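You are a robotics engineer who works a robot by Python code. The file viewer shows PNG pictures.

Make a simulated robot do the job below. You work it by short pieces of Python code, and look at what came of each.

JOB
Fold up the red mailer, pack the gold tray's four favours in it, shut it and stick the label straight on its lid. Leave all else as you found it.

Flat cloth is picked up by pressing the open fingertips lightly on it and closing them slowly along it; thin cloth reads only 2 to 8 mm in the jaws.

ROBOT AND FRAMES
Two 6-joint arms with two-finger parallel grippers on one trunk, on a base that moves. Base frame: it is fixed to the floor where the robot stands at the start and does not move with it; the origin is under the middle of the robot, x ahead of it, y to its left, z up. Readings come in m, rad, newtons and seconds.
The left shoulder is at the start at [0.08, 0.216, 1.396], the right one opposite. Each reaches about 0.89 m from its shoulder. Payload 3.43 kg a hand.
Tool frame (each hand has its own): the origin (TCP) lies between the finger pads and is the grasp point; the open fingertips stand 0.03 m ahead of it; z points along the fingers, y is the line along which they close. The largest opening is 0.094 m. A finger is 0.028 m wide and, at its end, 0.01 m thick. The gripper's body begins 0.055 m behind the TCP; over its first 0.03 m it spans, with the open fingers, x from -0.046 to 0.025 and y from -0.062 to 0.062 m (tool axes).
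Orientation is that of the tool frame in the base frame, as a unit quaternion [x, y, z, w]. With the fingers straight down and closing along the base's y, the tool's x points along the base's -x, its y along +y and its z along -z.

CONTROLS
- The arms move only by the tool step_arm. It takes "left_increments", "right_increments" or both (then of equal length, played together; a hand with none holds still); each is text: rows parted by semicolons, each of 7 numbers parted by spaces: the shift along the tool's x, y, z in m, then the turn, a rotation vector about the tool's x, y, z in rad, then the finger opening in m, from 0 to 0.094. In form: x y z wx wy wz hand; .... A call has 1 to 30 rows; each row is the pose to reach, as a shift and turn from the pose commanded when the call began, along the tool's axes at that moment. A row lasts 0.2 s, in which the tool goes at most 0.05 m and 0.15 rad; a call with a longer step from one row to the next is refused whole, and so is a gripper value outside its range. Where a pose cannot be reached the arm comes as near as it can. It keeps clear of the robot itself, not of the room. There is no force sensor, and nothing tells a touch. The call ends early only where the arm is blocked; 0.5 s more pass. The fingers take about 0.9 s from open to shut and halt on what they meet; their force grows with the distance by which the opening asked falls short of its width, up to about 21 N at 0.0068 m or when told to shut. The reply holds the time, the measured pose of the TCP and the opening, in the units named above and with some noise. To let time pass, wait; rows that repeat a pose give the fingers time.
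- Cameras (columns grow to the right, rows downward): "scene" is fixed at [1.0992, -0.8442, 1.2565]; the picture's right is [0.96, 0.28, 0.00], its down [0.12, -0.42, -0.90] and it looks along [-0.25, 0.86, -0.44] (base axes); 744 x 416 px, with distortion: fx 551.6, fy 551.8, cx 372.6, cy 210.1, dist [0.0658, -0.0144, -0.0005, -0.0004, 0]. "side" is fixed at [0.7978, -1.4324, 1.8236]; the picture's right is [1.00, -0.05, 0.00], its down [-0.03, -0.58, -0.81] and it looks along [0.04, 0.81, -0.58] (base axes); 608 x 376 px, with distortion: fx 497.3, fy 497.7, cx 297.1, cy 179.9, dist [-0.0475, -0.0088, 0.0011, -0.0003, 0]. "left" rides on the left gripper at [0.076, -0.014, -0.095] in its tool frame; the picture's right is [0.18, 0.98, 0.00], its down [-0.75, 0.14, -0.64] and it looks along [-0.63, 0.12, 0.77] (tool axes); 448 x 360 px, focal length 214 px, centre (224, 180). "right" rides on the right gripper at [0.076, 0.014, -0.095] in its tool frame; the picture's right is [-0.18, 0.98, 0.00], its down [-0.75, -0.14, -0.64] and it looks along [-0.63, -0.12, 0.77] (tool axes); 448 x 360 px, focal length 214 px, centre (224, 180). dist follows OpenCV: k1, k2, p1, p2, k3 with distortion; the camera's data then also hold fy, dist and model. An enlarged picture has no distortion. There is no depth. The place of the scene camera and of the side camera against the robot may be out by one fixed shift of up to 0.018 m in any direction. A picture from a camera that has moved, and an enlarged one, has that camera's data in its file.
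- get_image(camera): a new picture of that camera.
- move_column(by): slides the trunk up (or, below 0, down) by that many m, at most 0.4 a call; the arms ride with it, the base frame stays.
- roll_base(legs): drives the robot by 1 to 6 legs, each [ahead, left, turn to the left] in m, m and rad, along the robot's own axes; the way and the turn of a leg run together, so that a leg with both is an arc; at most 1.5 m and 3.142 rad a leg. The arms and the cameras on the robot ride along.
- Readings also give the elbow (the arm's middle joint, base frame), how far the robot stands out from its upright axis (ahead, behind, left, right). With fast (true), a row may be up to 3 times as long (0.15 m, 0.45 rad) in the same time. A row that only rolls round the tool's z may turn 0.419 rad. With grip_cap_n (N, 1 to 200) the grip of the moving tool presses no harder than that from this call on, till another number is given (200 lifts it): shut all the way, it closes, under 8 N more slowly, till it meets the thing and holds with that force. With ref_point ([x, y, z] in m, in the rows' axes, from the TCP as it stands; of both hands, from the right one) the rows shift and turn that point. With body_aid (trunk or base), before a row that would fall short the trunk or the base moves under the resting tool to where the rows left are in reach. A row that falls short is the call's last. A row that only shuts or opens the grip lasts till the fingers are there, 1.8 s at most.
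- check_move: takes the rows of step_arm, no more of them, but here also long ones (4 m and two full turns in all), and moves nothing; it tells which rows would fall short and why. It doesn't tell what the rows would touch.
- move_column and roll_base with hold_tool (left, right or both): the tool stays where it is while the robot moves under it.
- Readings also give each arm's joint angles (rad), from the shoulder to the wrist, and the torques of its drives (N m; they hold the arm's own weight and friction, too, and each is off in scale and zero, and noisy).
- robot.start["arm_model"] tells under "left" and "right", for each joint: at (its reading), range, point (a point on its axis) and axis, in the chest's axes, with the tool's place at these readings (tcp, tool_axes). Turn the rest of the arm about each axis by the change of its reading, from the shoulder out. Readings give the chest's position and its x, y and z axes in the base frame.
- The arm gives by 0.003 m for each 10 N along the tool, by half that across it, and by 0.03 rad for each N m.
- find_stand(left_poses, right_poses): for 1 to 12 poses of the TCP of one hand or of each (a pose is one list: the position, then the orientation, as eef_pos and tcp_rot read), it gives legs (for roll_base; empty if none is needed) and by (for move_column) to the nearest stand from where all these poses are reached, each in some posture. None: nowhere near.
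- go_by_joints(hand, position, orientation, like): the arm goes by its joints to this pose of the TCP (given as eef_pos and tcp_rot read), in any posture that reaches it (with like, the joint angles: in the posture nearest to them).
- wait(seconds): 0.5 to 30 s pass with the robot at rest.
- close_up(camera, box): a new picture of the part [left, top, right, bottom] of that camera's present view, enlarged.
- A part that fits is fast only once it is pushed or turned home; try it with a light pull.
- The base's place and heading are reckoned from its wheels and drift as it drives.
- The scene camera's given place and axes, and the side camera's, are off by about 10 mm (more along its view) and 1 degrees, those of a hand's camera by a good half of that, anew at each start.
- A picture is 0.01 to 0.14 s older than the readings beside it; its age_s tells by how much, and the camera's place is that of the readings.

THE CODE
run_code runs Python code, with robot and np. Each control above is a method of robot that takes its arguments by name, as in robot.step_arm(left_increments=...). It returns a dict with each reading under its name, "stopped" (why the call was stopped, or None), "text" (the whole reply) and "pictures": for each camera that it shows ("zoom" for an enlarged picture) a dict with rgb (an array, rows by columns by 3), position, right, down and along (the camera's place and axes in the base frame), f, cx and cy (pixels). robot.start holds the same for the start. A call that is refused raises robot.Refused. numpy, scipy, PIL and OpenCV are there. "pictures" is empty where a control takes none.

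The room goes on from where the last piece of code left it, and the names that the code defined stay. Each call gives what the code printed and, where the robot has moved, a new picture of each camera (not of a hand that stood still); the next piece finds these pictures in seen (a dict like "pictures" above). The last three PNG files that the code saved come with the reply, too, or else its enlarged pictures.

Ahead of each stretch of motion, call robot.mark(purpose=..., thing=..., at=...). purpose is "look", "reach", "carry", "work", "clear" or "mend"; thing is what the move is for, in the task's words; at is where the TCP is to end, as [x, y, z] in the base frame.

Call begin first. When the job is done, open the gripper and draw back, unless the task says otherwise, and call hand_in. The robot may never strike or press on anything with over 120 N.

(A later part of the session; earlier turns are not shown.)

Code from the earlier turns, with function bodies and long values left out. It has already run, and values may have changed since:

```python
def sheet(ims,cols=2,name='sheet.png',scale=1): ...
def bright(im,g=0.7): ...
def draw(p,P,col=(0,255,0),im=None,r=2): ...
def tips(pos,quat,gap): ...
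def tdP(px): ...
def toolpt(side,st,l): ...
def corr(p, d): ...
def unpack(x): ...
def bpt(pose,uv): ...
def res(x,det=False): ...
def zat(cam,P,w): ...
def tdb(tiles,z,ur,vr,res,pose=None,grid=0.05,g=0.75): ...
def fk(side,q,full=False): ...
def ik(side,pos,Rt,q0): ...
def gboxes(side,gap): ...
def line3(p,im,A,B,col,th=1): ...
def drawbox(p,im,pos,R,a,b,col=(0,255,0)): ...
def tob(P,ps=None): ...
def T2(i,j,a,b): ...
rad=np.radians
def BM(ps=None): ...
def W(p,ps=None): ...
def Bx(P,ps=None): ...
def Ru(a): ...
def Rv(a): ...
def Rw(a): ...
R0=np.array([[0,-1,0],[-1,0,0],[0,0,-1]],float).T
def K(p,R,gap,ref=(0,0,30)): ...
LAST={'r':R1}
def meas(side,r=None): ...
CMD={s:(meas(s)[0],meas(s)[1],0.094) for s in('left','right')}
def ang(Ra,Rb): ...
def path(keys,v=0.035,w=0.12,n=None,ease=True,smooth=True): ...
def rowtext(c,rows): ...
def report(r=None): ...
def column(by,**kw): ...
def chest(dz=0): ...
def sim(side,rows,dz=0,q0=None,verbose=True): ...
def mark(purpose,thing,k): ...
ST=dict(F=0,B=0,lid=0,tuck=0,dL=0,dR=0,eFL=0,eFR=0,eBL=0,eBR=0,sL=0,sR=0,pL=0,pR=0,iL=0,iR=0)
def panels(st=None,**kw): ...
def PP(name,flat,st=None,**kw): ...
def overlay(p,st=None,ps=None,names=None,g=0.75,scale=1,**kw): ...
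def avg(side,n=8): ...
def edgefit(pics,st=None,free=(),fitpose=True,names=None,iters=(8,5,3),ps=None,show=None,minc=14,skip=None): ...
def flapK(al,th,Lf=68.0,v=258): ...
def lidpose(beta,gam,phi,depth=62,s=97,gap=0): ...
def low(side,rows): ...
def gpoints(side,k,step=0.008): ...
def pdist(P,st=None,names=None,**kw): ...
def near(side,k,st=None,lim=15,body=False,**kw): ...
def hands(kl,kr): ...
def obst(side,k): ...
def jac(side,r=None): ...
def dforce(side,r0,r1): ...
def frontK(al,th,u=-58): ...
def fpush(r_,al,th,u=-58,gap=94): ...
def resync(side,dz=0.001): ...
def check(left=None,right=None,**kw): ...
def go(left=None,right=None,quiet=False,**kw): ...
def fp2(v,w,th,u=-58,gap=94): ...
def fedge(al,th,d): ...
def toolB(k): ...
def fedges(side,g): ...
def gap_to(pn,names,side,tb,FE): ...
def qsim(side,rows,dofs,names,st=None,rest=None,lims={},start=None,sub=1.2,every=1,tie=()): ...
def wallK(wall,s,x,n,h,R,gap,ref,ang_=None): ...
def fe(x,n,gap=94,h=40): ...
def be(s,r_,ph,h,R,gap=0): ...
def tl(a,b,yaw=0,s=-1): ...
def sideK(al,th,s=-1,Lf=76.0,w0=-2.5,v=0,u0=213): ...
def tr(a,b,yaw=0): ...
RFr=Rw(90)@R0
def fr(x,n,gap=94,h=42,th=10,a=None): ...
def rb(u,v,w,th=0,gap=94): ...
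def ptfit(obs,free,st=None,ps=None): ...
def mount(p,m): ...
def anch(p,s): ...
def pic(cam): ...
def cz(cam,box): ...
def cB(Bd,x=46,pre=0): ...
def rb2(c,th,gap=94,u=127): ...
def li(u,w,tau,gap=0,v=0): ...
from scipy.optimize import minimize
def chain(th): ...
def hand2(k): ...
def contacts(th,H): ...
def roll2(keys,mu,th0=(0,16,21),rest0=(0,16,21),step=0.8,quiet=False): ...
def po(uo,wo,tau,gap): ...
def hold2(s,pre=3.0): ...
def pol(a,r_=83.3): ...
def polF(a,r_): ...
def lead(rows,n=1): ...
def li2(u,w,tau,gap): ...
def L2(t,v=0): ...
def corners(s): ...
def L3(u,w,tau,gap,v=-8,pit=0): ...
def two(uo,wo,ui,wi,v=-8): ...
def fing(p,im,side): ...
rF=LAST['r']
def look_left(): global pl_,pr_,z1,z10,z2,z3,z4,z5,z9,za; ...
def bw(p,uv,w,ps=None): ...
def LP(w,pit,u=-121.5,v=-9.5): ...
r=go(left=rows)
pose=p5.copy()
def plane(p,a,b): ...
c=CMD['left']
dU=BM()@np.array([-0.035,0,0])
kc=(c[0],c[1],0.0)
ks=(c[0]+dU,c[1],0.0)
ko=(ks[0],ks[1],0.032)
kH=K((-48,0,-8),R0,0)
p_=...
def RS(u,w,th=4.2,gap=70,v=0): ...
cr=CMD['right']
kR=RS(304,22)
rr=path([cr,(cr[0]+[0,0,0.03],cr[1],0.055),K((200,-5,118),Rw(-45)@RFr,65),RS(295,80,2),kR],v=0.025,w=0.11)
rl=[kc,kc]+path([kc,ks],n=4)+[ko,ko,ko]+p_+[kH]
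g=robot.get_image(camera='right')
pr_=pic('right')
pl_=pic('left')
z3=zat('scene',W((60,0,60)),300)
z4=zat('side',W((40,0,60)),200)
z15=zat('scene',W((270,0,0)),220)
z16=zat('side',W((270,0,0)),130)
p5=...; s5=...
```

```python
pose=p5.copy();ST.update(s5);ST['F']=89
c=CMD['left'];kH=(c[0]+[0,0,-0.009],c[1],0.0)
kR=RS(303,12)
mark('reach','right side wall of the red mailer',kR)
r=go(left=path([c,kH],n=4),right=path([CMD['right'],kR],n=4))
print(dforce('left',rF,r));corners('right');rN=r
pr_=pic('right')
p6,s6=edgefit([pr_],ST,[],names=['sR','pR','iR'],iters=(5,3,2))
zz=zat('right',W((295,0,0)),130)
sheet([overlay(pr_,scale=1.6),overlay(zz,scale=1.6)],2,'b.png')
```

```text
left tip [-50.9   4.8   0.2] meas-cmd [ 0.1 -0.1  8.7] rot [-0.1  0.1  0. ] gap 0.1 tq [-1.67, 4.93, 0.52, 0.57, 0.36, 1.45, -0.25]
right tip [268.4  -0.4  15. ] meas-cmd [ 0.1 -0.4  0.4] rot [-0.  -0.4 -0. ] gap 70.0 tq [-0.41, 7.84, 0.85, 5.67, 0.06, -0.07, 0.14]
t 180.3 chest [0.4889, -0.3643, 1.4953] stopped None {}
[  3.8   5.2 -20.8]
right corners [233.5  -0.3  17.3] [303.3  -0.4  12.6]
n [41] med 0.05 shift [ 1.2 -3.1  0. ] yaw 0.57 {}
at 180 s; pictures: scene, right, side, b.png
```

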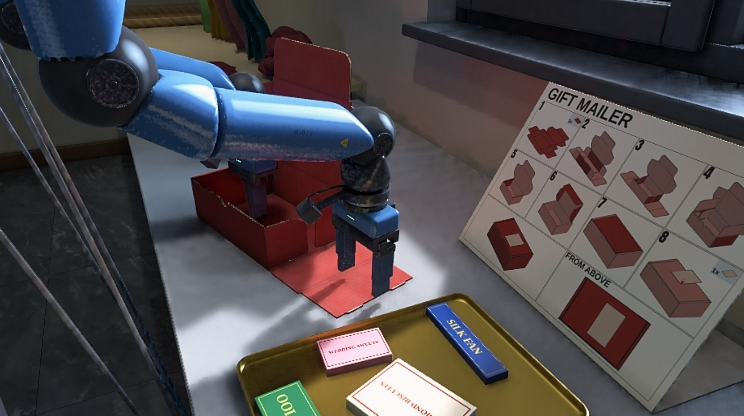

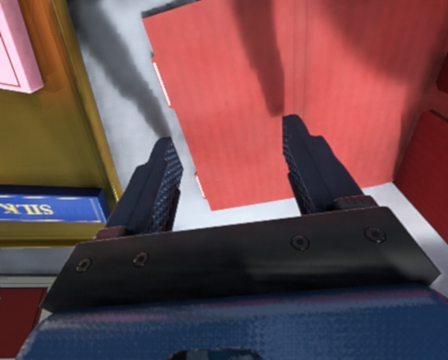

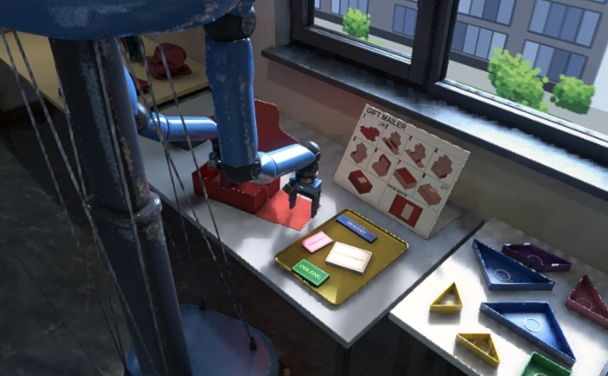

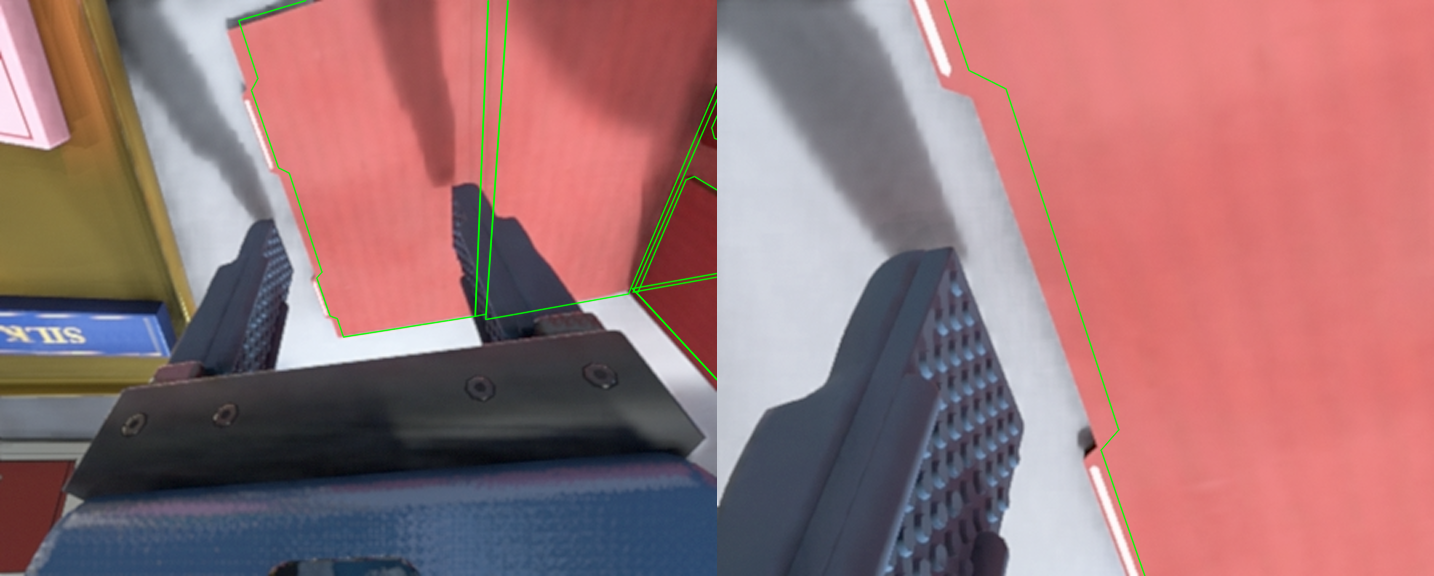

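```python
z15=zat('scene',W((250,0,0)),220);z16=zat('side',W((250,0,0)),130);z3=zat('scene',W((60,0,60)),300)
p5,s5=edgefit([z3,z15,z16],ST,['B'],names=['B','F','lid','dR','tuck','sR','pR','iR'],iters=(5,3,2))
print(bw(zz,((975-717)/1.6,100/1.6),0),bw(zz,((1090-717)/1.6,425/1.6),0))
print('pad corner',bw(zz,((951-717)/1.6,248/1.6),12.6),bw(zz,((1023-717)/1.6,425/1.6),12.6))
print(bw(pr_,(143,18),0),bw(pr_,(211,211),0),bw(pr_,(393,183),0))
sheet([fing(z15,overlay(z15),'right'),fing(z16,overlay(z16),'right'),overlay(pr_,s5,p5,scale=1.15),overlay(pr_,s6,p6,scale=1.15)],2,'b.png')
```

```text
n [168, 83, 90] med 0.35 shift [0.6 0.2 0. ] yaw -0.11 {'B': np.float64(86.5)}
[[298.9 -25.4   0. ]] [[298.7  24.3   0. ]]
pad corner [[304.5 -13.5  12.6]] [[304.3  13.3  12.6]]
[[298.7 -74.4   0. ]] [[298.2  76.3   0. ]] [[127.5  82.8   0. ]]
at 180 s; pictures: b.png
```

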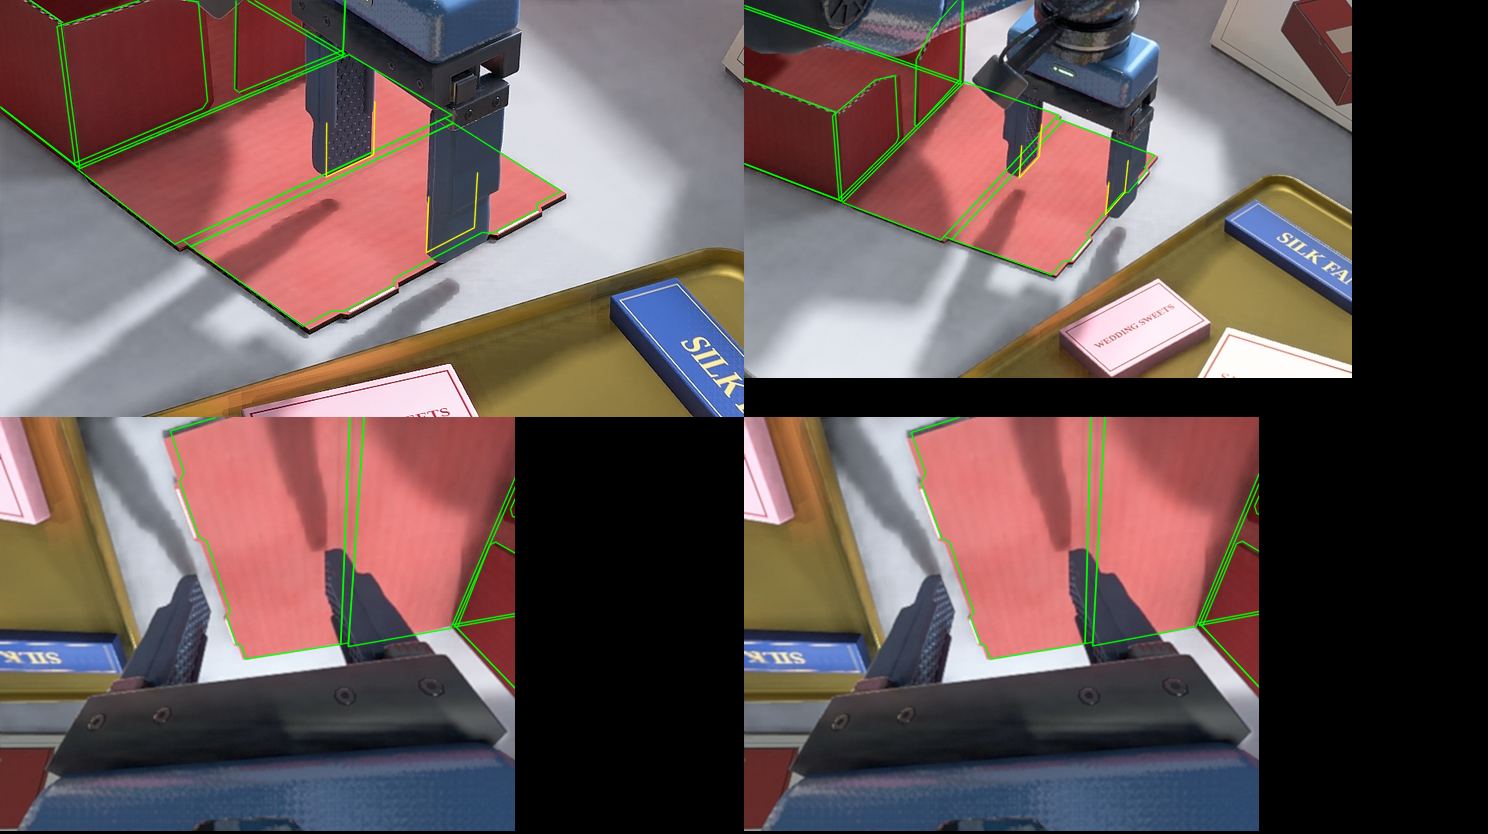

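```python
k0=RS(302.5,-3.7);k1=RS(290.5,-3.7)
mark('work','right side wall of the red mailer',k1)
rI=go(right=[RS(303,5),RS(302.8,-1),k0,k0,RS(296,-3.7),k1,k1]);print(dforce('right',rN,rI),dforce('left',rF,rI));corners('right')
sheet([bright(zat('right',W((297,0,0)),110)['rgb'],0.6),overlay(pic('right'))])
```

```text
left tip [-50.9   4.7   0.2] meas-cmd [ 0.3 -0.1  8.7] rot [-0.2  0.5  0. ] gap 0.1 tq [-3.67, 5.48, 0.22, 0.98, 1.17, 1.61, -0.22]
right tip [260.9   0.    0.9] meas-cmd [ 4.7 -0.1  2.1] rot [ 0.1 -1.1 -0. ] gap 73.1 tq [-2.83, 6.62, 0.95, 5.64, 2.93, -0.12, 0.2]
t 181.8 chest [0.4914, -0.3655, 1.4951] stopped None {}
[-11.4   0.3  -0.3] [  8.    4.2 -20.3]
right corners [224.4   0.    2.9] [297.4  -0.   -1. ]
at 182 s; pictures: scene, right, side, sheet.png
```

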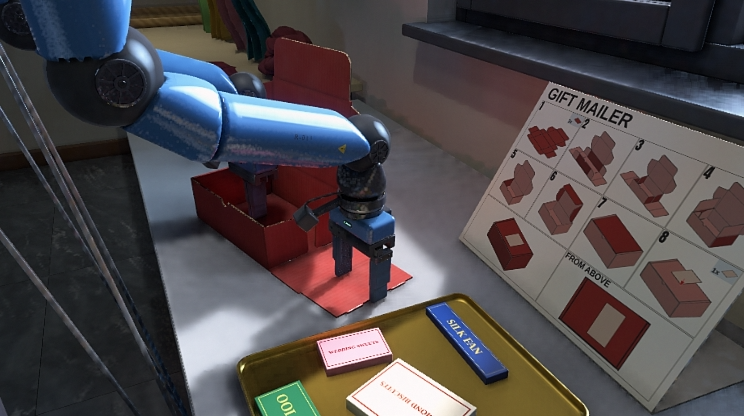

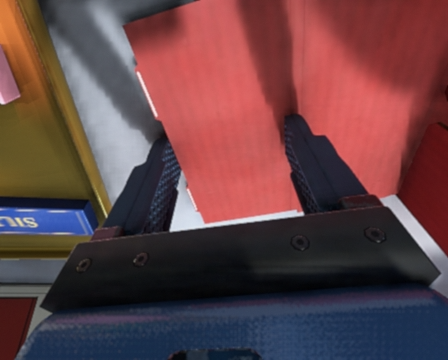

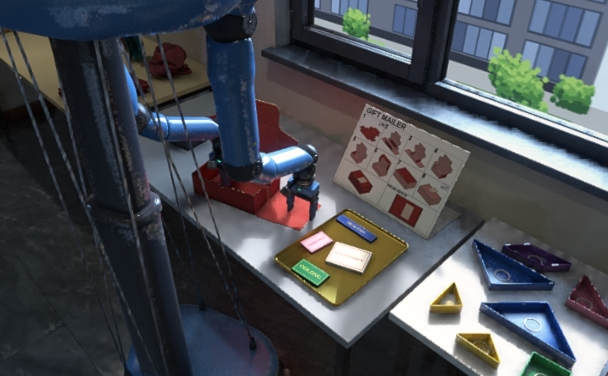

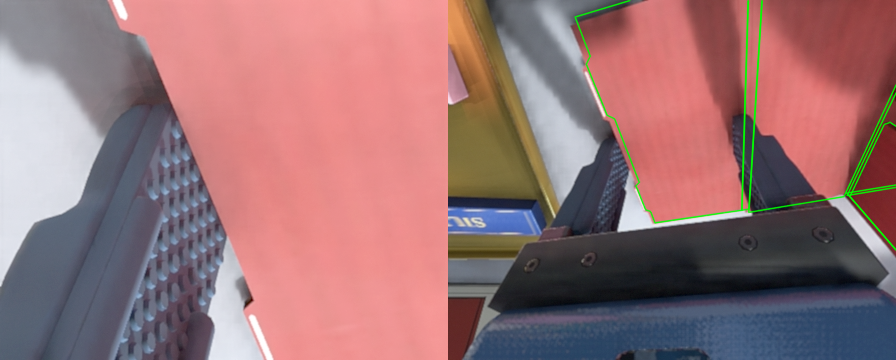

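```python
arc=[RS(214.5+76*np.cos(rad(a_)),-2.5+77.5*np.sin(rad(a_)),4.2-max(0,a_-50)*0.1) for a_ in(7,19,33,47,61,74,84,90)]
print([near('right',k,lim=15) for k in arc[4:]])
mark('work','right side wall of the red mailer',arc[-1])
rJ=go(right=arc);print(dforce('right',rN,rJ));corners('right')
def look_right():
    global pl_,pr_,y1,y2,y3,y4
    pl_=pic('left');pr_=pic('right');y1=zat('scene',W((180,0,55)),230);y2=zat('side',W((180,0,55)),140);y3=zat('scene',W((60,0,60)),340)
look_right()
st=dict(ST);st.update(iR=85,pR=0,sR=0)
p5,s5=edgefit([y1,y2,pr_],st,['sR','pR','iR'],fitpose=False,names=['sR','pR','iR'],iters=(12,8,5,3))
sheet([overlay(y1,s5),overlay(y2,s5),overlay(pr_,s5,scale=1.15),bright(y1['rgb'],.6)],2,'b.png')
```

```text
[{}, {}, {'eBR': 10}, {'eFR': 10, 'eBR': 6}]
left tip [-50.8   5.    0.2] meas-cmd [0.3 0.2 8.7] rot [-0.1  0.2  0. ] gap 0.1 tq [-1.83, 4.74, 0.24, -0.59, 0.33, 1.17, -0.28]
right tip [177.5  -0.   75.8] meas-cmd [-2.1 -0.1  0.7] rot [ 0.2 -0.2 -0. ] gap 70.0 tq [-0.16, 7.73, 0.9, 5.59, 0.07, 0.13, 0.1]
t 183.8 chest [0.488, -0.3636, 1.4956] stopped None {}
[ 0.   0.8 -1.1]
right corners [142.5  -0.   75.8] [212.5  -0.1  75.8]
n [47, 32, 43] med 0.39 shift [0. 0. 0.] yaw 0.00 {'sR': np.float64(-0.0), 'pR': np.float64(-38.8), 'iR': np.float64(127.2)}
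at 184 s; pictures: scene, right, side, b.png
```

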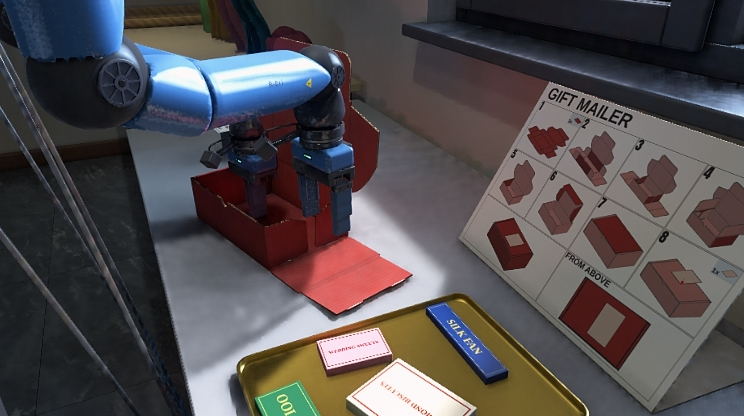

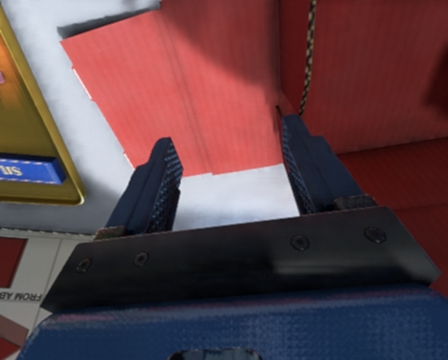

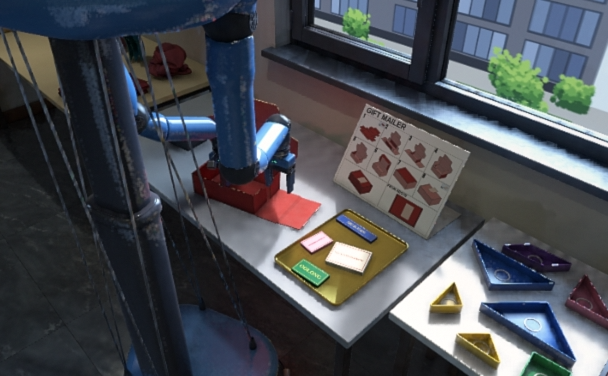

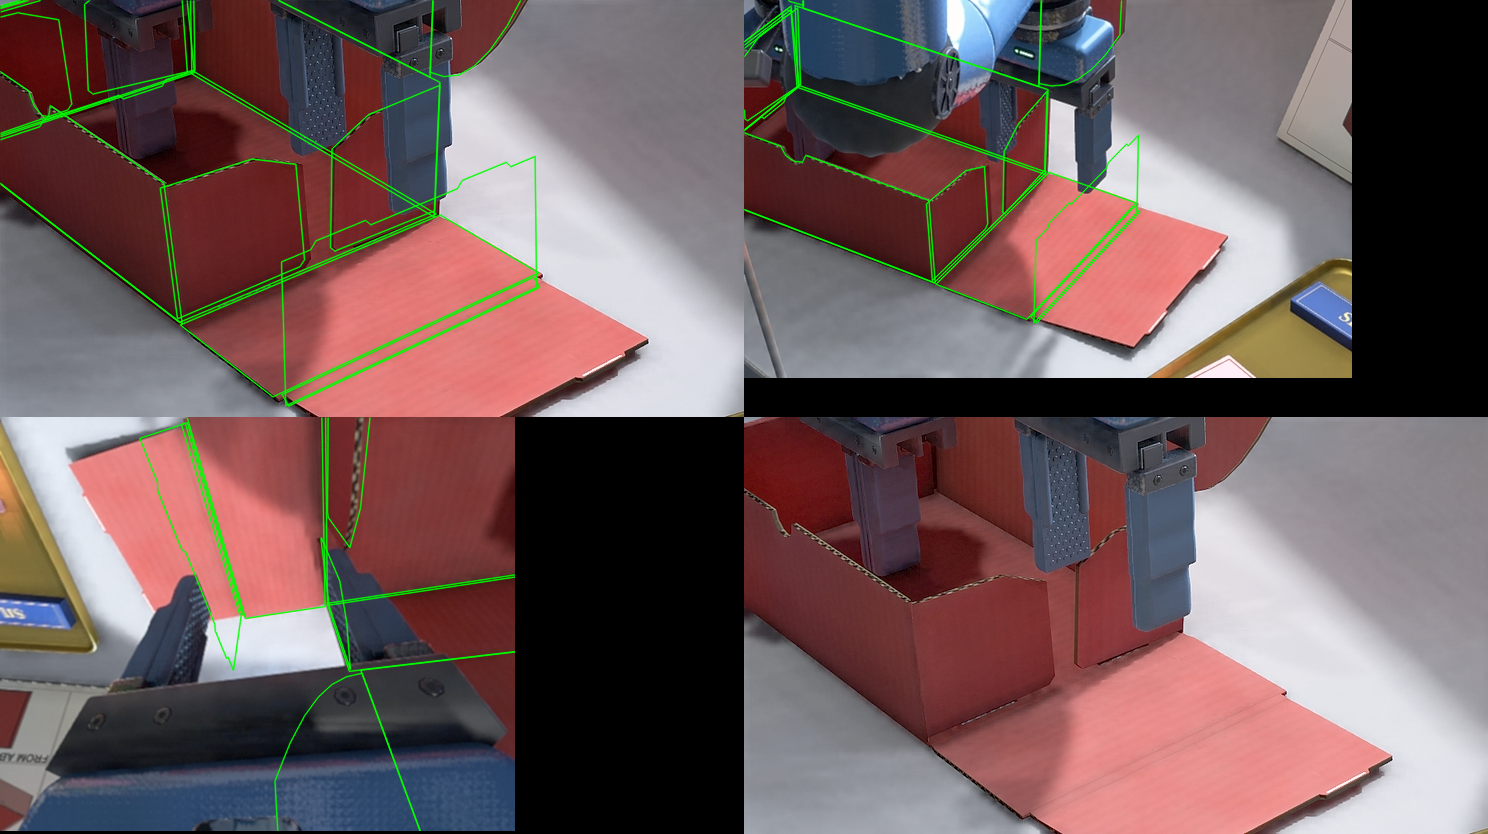

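```python
y4=zat('scene',W((290,0,0)),130);y5=zat('side',W((290,0,0)),90)
st=dict(ST);st.update(iR=4,pR=0,sR=0)
p5,s5=edgefit([y1,y2,y4,y5,pr_],st,['sR','iR'],fitpose=False,names=['sR','pR','iR'],iters=(8,5,3))
print(PP('iR',[295,0,0],s5))
sheet([overlay(y4,s5),overlay(y5,s5),overlay(pr_,s5,scale=1.15),bright(y4['rgb'],.6)],2,'b.png')
```

```text
n [64, 62, 36, 64, 44] med 0.33 shift [0. 0. 0.] yaw 0.00 {'sR': np.float64(0.3), 'iR': np.float64(3.2)}
[294.7589   0.       5.2805]
at 184 s; pictures: b.png
```

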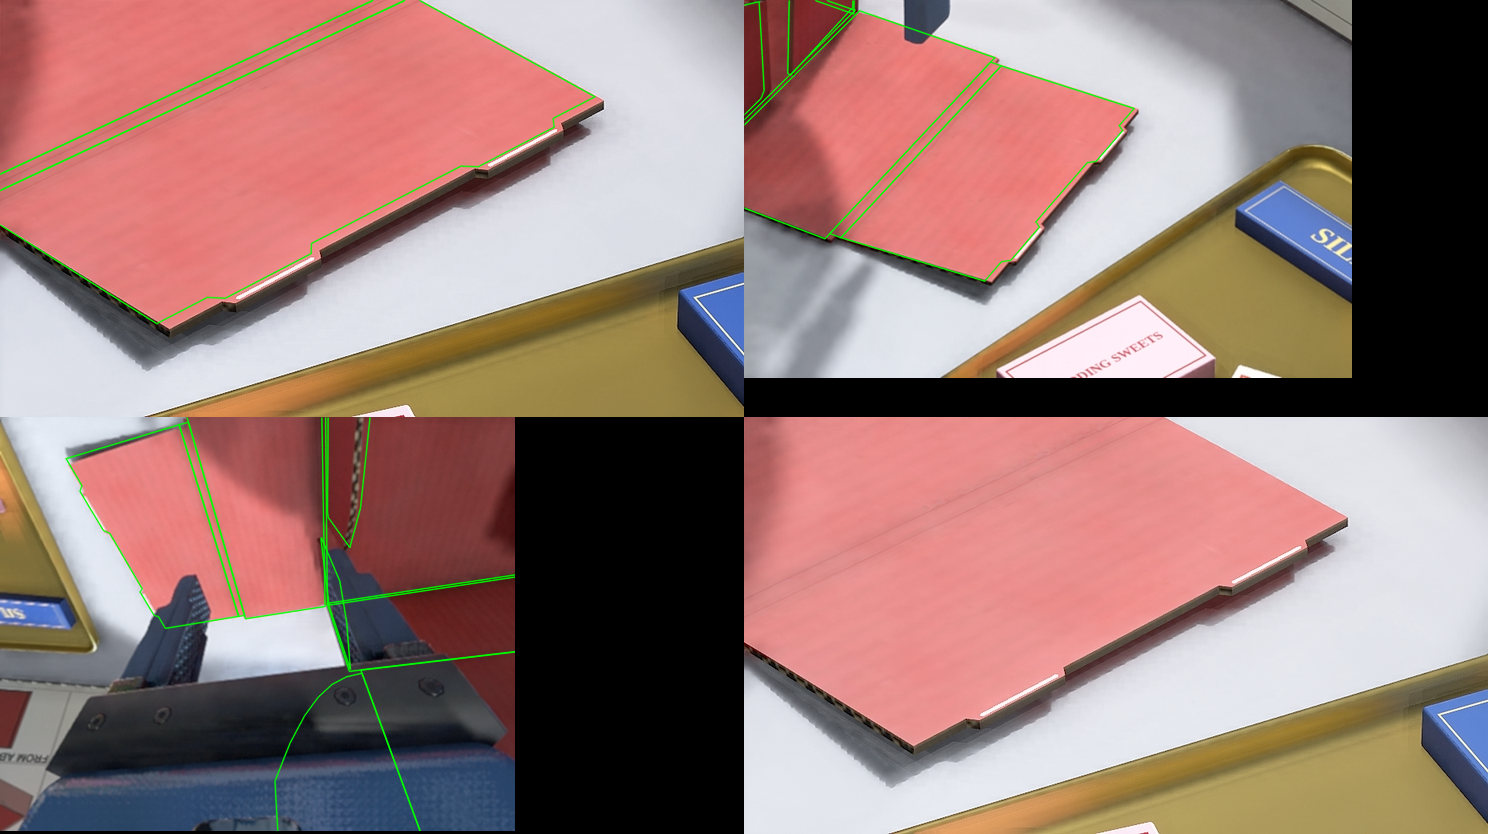

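```python
ST.update(iR=3)
G=52;TH=5.0
k0=RS(303,-3.7,TH,G);k1=RS(290.5,-3.7,TH,G)
app=path([CMD['right'],RS(275,55,3,G),RS(303,20,TH,G),RS(303.5,5,TH,G)],n=6)+[RS(303,-1,TH,G),k0,k0,RS(296,-3.7,TH,G),k1,k1]
app=[(k[0],k[1],G/1000) for k in app]
def arcR(a,rad_,th): return RS(218+rad_*np.cos(rad(a))+2.5*np.sin(rad(a)),-2.5+rad_*np.sin(rad(a))-1.5*np.cos(rad(a)),th,G)
arc=[arcR(a,r_,th) for a,r_,th in[(7,72.5,5),(18,72.5,5),(31,72,5),(44,71,5),(57,69,4),(70,67,3),(82,65,2),(93,64,1),(101,64,0)]]
print([near('right',k,lim=15) for k in arc[5:]])
mark('mend','right side wall of the red mailer',arc[-1])
rJ=go(right=app+arc);print(dforce('right',rN,rJ));corners('right')
look_right()
st=dict(ST);st.update(iR=98,pR=0,sR=0)
p5,s5=edgefit([y1,y2,pr_],st,['sR','iR'],fitpose=False,names=['sR','pR','iR'],iters=(12,8,5,3))
sheet([overlay(y1,s5),overlay(y2,s5),overlay(pr_,s5,scale=1.15),bright(y1['rgb'],.6)],2,'b.png')
```

```text
[{}, {}, {}, {'eBR': 11}]
left tip [-50.8   5.    0.2] meas-cmd [0.3 0.2 8.7] rot [-0.1  0.2  0. ] gap 0.1 tq [-1.74, 4.24, -0.08, 0.34, 0.35, 1.12, -0.18]
right tip [184.3  -0.1  60.5] meas-cmd [ 1.9 -0.3 -0.1] rot [ 0.2 -0.3  0.2] gap 52.5 tq [-0.08, 6.38, 0.78, 5.49, 0.57, 0.03, 0.08]
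t 188.3 chest [0.4881, -0.3637, 1.4956] stopped None {}
[-1.1 -0.4 -1.4]
right corners [158.1  -0.2  60.4] [210.6  -0.   60.6]
n [55, 84, 53] med 0.37 shift [0. 0. 0.] yaw 0.00 {'sR': np.float64(2.3), 'iR': np.float64(94.8)}
at 188 s; pictures: scene, right, side, b.png
```

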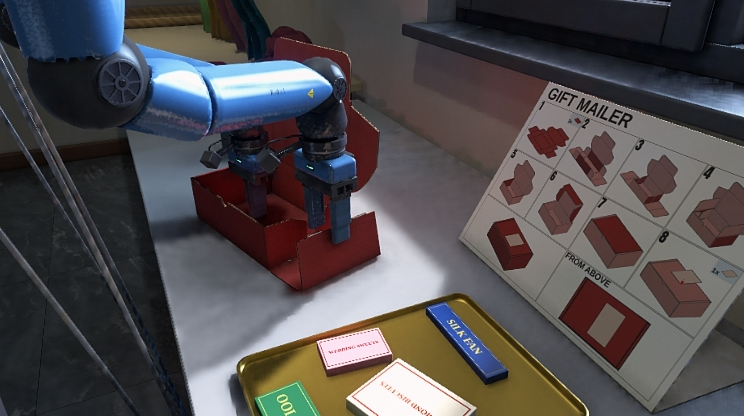

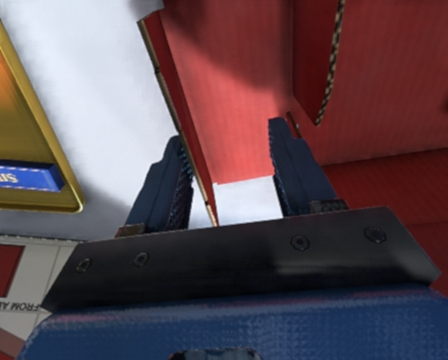

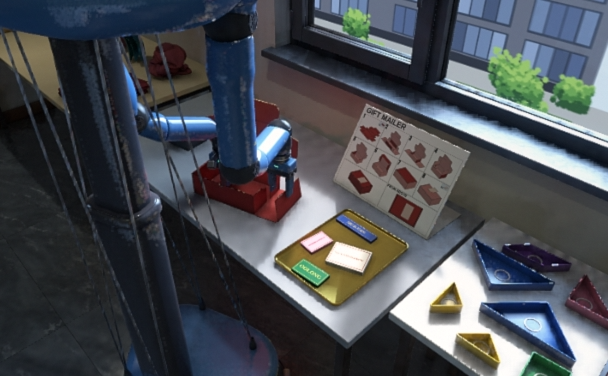

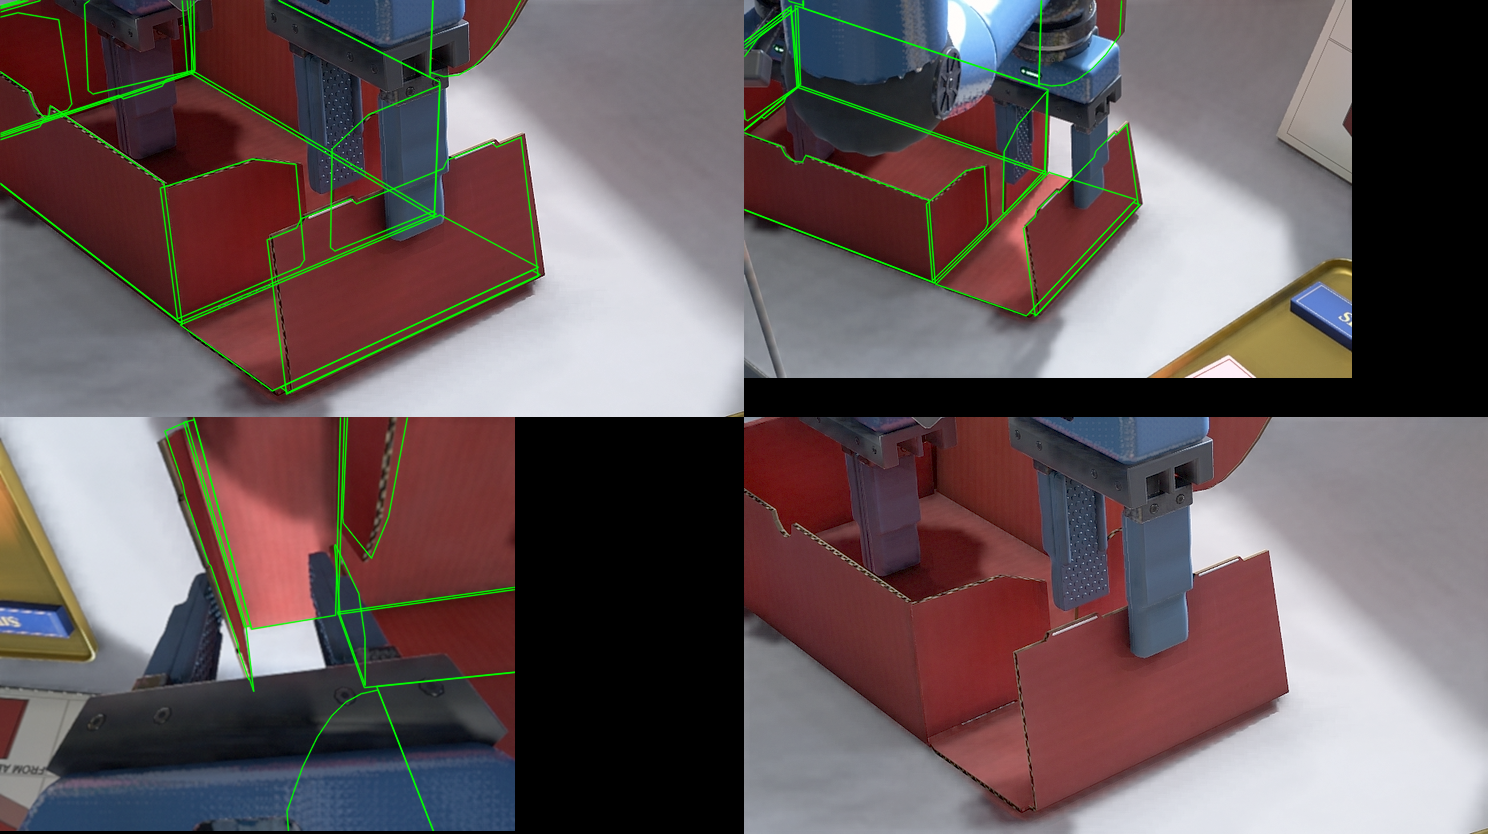

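```python
LEN3=np.array([88.3,79.])
def chain3(th):
    A=np.cumsum(th);d=np.stack([-np.cos(A),np.sin(A)],1);return np.vstack([[0,0],np.cumsum(d*LEN3[:,None],0)])+[-128,0],d
def hand3(k):
    u,w,tau,gap=k;t=rad(tau);ex=np.array([np.cos(t),np.sin(t)]);ez=np.array([-np.sin(t),np.cos(t)])
    o=np.array([u,w]);oo=o-gap*ex;oc=o-gap/2*ex
    return ex,ez,[(o,(0,8,0,28)),(o,(0,14,28,88)),(oo,(-8,0,0,28)),(oo,(-14,0,28,88)),(oc,(-52,52,88,120))]
def cont3(th,H):
    V,d=chain3(th);ex,ez,RS_=H;out=[]
    for j,(o,(x0,x1,z0,z1)) in enumerate(RS_):
        for cx in(x0,x1):
            c=o+cx*ex+z0*ez
            for i in(0,1):
                s=(c-V[i])@d[i]
                if -1<s<LEN3[i]+(1 if i==0 else 0):
                    n=np.array([-d[i][1],d[i][0]]);h=(c-V[i])@n
                    if abs(h)<9: out.append((('c',j,cx,i),h-3,s))
        for i in(1,2):
            q=V[i]-o;x,z=q@ex,q@ez;dx=max(x0-x,x-x1);dz=max(z0-z,z-z1)
            sd=np.hypot(max(dx,0),max(dz,0))+min(max(dx,dz),0)
            if sd<8: out.append((('v',j,i,dx>dz),sd-2.8,z if dx>dz else x))
    return out
def roll3(keys,mu,law,th0,mx0,step=0.8,quiet=False):
    th=rad(np.array(th0,float));mx=np.array(mx0,float);log=[];prev={};kc=3.;hi=rad(np.array([90.,170]));bd=np.array([0.014,0.02]);k0=np.array([0.14,0.13]);wt=np.array([0.07,0.06])
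    for a,b in zip(keys[:-1],keys[1:]):
        a=np.array(a,float);b=np.array(b,float);m=int(np.ceil(max(np.hypot(*(b-a)[:2]),abs(b[2]-a[2])*1.2,abs(b[3]-a[3]))/step))+1
        for s in np.arange(1,m+1)/m:
            H=hand3(a+(b-a)*s);rest=np.maximum(0,0.61*(mx-19));rr=rad(rest);el=np.maximum(mx,19)-rest
            KK=k0 if law=='hard' else k0*47*(1+0.5*np.exp(-np.maximum(mx-19,0)/15))/el
            C0={k:(g,tp) for k,g,tp in cont3(th,H) if g>-4.5};Jg={k:np.zeros(2) for k in C0};Jt={k:np.zeros(2) for k in C0};gg=np.zeros(2)
            def grav(t): V,_=chain3(t);return (wt*(V[:-1,1]+V[1:,1])/2).sum()
            for i in range(2):
                t=th.copy();t[i]+=1e-5;gg[i]=(grav(t)-grav(th))/1e-5
                for k,g,tp in cont3(t,H):
                    if k in C0: Jg[k][i]=(g-C0[k][0])/1e-5;Jt[k][i]=(tp-C0[k][1])/1e-5
            N={k:prev[k][0] for k in prev if k in C0};dx=np.zeros(2)
            for it in range(2):
                def E(y):
                    d=y/100;e=500*(KK*(th+d-rr)**2).sum()+gg@d+100*d@d;gr=1000*KK*(th+d-rr)+gg+200*d
                    for k,(g,tp) in C0.items():
                        g=g+Jg[k]@d
                        if g<0: e+=.5*kc*g*g;gr=gr+kc*g*Jg[k]
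                        if k in N and k in prev:
                            m_=1.0 if (k[0]=='c' and k[2]==0) else mu
                            sl=tp+Jt[k]@d-prev[k][1];q=np.sqrt(sl*sl+0.004);e+=m_*N[k]*q;gr=gr+m_*N[k]*sl/q*Jt[k]
                    return e,gr/100
                dx=minimize(E,dx*100,jac=True,method='L-BFGS-B',bounds=list(zip(100*np.maximum(-bd,-th),100*np.minimum(bd,hi-th)))).x/100
                N={k:0.5*N.get(k,0)+0.5*max(0,-(g+Jg[k]@dx)*kc) for k,(g,tp) in C0.items()}
            th=th+dx;prev={key:(min(-g*kc,15),tp) for key,g,tp in cont3(th,H) if -4.5<g<0};mx=np.maximum(mx,np.degrees(th))
        V,d=chain3(th);ear=V[1][1]+(-124-V[1][0])*d[1][1]/d[1][0] if d[1][0]>0.2 else 999
        log.append('%s -> sig %.0f abs %.0f spine %s ear %.0f %s'%(b.round().astype(int).tolist(),np.degrees(th[0]),np.degrees(th.sum()),V[1].round(),ear,' '.join('%s%d/%s@%.0f:%.1fN'%(k[0],k[1],k[2:],v[1],v[0]) for k,v in prev.items())))
    if not quiet: print(law,'mu',mu);print('\n'.join(log))
    return np.degrees(th)
keysB=[(-235,88,20,70),(-205,88,20,70),(-175,100,20,70),(-150,108,22,70),(-128,110,25,70),(-108,107,27,68),(-92,100,27,62),po(-132,69,23,58),po(-130,68,15,57)]
for law in('hard','soft'):
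    for mu in(0.15,0.5): roll3(keysB,mu,law,(40,45),(88,97))
```

```text
hard mu 0.15
[-205, 88, 20, 70] -> sig 41 abs 90 spine [-194.   58.] ear 999 c0/(8, 1)@32:0.1N
[-175, 100, 20, 70] -> sig 57 abs 111 spine [-176.   74.] ear 205 c0/(8, 1)@29:0.5N
[-150, 108, 22, 70] -> sig 68 abs 127 spine [-161.   82.] ear 131 c0/(8, 1)@34:0.7N
[-128, 110, 25, 70] -> sig 76 abs 140 spine [-150.   86.] ear 107 c0/(8, 1)@40:0.9N
[-108, 107, 27, 68] -> sig 83 abs 152 spine [-139.   88.] ear 95 c0/(0, 1)@36:0.4N c0/(8, 1)@44:0.7N
[-92, 100, 27, 62] -> sig 90 abs 166 spine [-128.   88.] ear 89 c0/(0, 1)@38:1.6N
[-79, 92, 23, 58] -> sig 90 abs 179 spine [-128.   88.] ear 88 c0/(0, 1)@49:1.8N
[-75, 83, 15, 57] -> sig 90 abs 188 spine [-128.   88.] ear 88 c0/(0, 1)@53:2.1N c2/(0, 0)@68:3.0N
hard mu 0.5
[-205, 88, 20, 70] -> sig 41 abs 90 spine [-194.   58.] ear 999 c0/(8, 1)@33:0.1N
[-175, 100, 20, 70] -> sig 57 abs 112 spine [-176.   74.] ear 204 c0/(8, 1)@29:0.5N
[-150, 108, 22, 70] -> sig 69 abs 126 spine [-160.   82.] ear 132 c0/(8, 1)@33:0.6N
[-128, 110, 25, 70] -> sig 78 abs 138 spine [-147.   86.] ear 107 c0/(8, 1)@38:0.7N
[-108, 107, 27, 68] -> sig 85 abs 150 spine [-135.   88.] ear 94 c0/(8, 1)@41:0.9N
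[-92, 100, 27, 62] -> sig 90 abs 166 spine [-128.   88.] ear 89 c0/(0, 1)@38:1.6N
[-79, 92, 23, 58] -> sig 90 abs 179 spine [-128.   88.] ear 88 c0/(0, 1)@49:1.8N
[-75, 83, 15, 57] -> sig 90 abs 188 spine [-128.   88.] ear 88 c0/(0, 1)@53:2.1N c2/(0, 0)@68:3.0N
soft mu 0.15
[-205, 88, 20, 70] -> sig 41 abs 90 spine [-194.   58.] ear 999 c0/(8, 1)@32:0.1N
[-175, 100, 20, 70] -> sig 57 abs 112 spine [-176.   74.] ear 204 c0/(8, 1)@30:0.5N
[-150, 108, 22, 70] -> sig 68 abs 128 spine [-162.   82.] ear 131 c0/(8, 1)@35:0.7N
[-128, 110, 25, 70] -> sig 75 abs 141 spine [-151.   85.] ear 107 c0/(8, 1)@41:0.9N
[-108, 107, 27, 68] -> sig 82 abs 153 spine [-140.   87.] ear 96 c0/(0, 1)@38:0.6N c0/(8, 1)@46:0.6N
[-92, 100, 27, 62] -> sig 90 abs 166 spine [-128.   88.] ear 89 c0/(0, 1)@38:1.5N
[-79, 92, 23, 58] -> sig 90 abs 179 spine [-128.   88.] ear 88 c0/(0, 1)@49:1.7N
[-75, 83, 15, 57] -> sig 90 abs 188 spine [-128.   88.] ear 88 c0/(0, 1)@53:2.0N c2/(0, 0)@68:3.0N
soft mu 0.5
[-205, 88, 20, 70] -> sig 41 abs 90 spine [-194.   58.] ear 999 c0/(8, 1)@33:0.1N
[-175, 100, 20, 70] -> sig 57 abs 112 spine [-176.   74.] ear 203 c0/(8, 1)@30:0.5N
[-150, 108, 22, 70] -> sig 69 abs 126 spine [-160.   82.] ear 132 c0/(8, 1)@34:0.6N
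[-128, 110, 25, 70] -> sig 77 abs 139 spine [-148.   86.] ear 107 c0/(8, 1)@38:0.7N
[-108, 107, 27, 68] -> sig 85 abs 151 spine [-136.   88.] ear 95 c0/(0, 1)@34:0.0N c0/(8, 1)@42:0.9N
[-92, 100, 27, 62] -> sig 90 abs 166 spine [-128.   88.] ear 89 c0/(0, 1)@38:1.5N
[-79, 92, 23, 58] -> sig 90 abs 179 spine [-128.   88.] ear 88 c0/(0, 1)@49:1.7N
[-75, 83, 15, 57] -> sig 90 abs 188 spine [-128.   88.] ear 88 c0/(0, 1)@53:2.0N c2/(0, 0)@68:3.0N
at 188 s; pictures: none, as the robot has not moved
```

```python
def ri(u,w,tau,gap=0,v=0): return K((u,v,w),Rv(tau)@R0,gap,(0,gap/2,30))
def carry(s,gap=0): return K((131.5+88.3*np.cos(rad(s)),0,54.5+88.3*np.sin(rad(s))),Rv(-s*0.05)@R0,gap)
kp=carry(2.3)
r1=path([CMD['right'],kp],n=3);r1=[(k[0],k[1],g) for k,g in zip(r1,(0.02,0.0,0.0))]+[kp,kp]
r2=[carry(s) for s in(7,16,28,41,54,67,78,85,88,88)]
ko=carry(88,30);ko2=K((150,0,150),R0,50)
r3=[carry(87,30),carry(86,45)]+path([carry(86,45),ko2,ri(185,154,5,65),ri(240,146,15,70),ri(262,125,20,70),ri(262,105,20,70)],v=0.03)
rows=r1+r2+r3;print(len(rows),check(None,rows),hands(meas('left'),r2[-1]),[near('right',k,body=True,lim=20,sR=88,iR=0) for k in r2[-2:]],obst('right',rows[-1]))
sim('right',r2[-2:]+r3[:5])
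```

```text
25 True 78 [{}, {}] (582, 186)
right 7 rows maxerr 0.0000 minmargin 0.26 maxdq 0.29 lowest elbow [ 254. -302.  369.] q end [-0.04 -0.15  0.    1.89  0.07 -1.73  0.13]
at 188 s; pictures: scene, side
```

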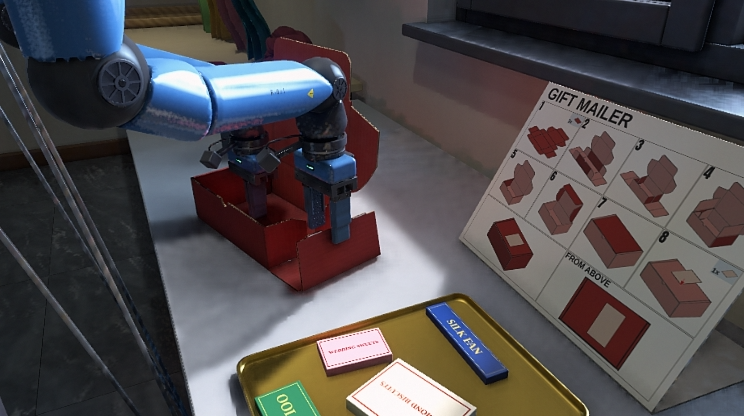

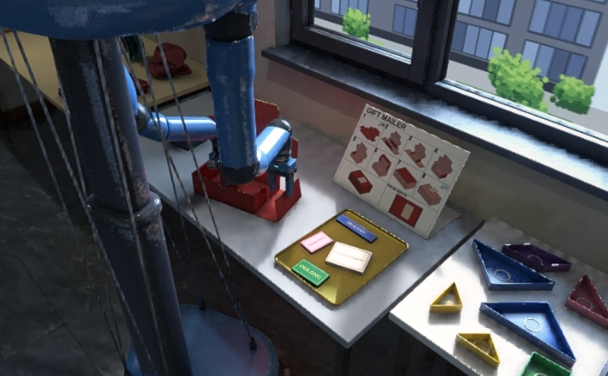

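```python
mark('work','right side wall of the red mailer',r2[-1])
r=go(right=r1+r2,grip_cap_n=14);print(dforce('right',rN,r))
look_right()
sheet([overlay(y1,sR=88,iR=0),overlay(y2,sR=88,iR=0),overlay(pr_,scale=1.15,sR=88,iR=0),bright(y3['rgb'],.6)],2,'b.png')
```

```text
left tip [-50.7   5.    0.2] meas-cmd [0.3 0.2 8.7] rot [-0.1  0.2  0. ] gap 0.1 tq [-2.1, 4.31, 0.32, -0.01, 0.39, 1.05, -0.25]
right tip [134.2   0.4 144.8] meas-cmd [-0.4  0.2  2. ] rot [ 0.3 -0.1  0. ] gap 0.0 tq [-0.25, 8.6, 1.03, 5.98, -0.05, -0.06, 0.14]
t 191.6 chest [0.488, -0.3637, 1.4956] stopped None {}
[0.3 0.4 1.1]
at 192 s; pictures: scene, right, side, b.png
```

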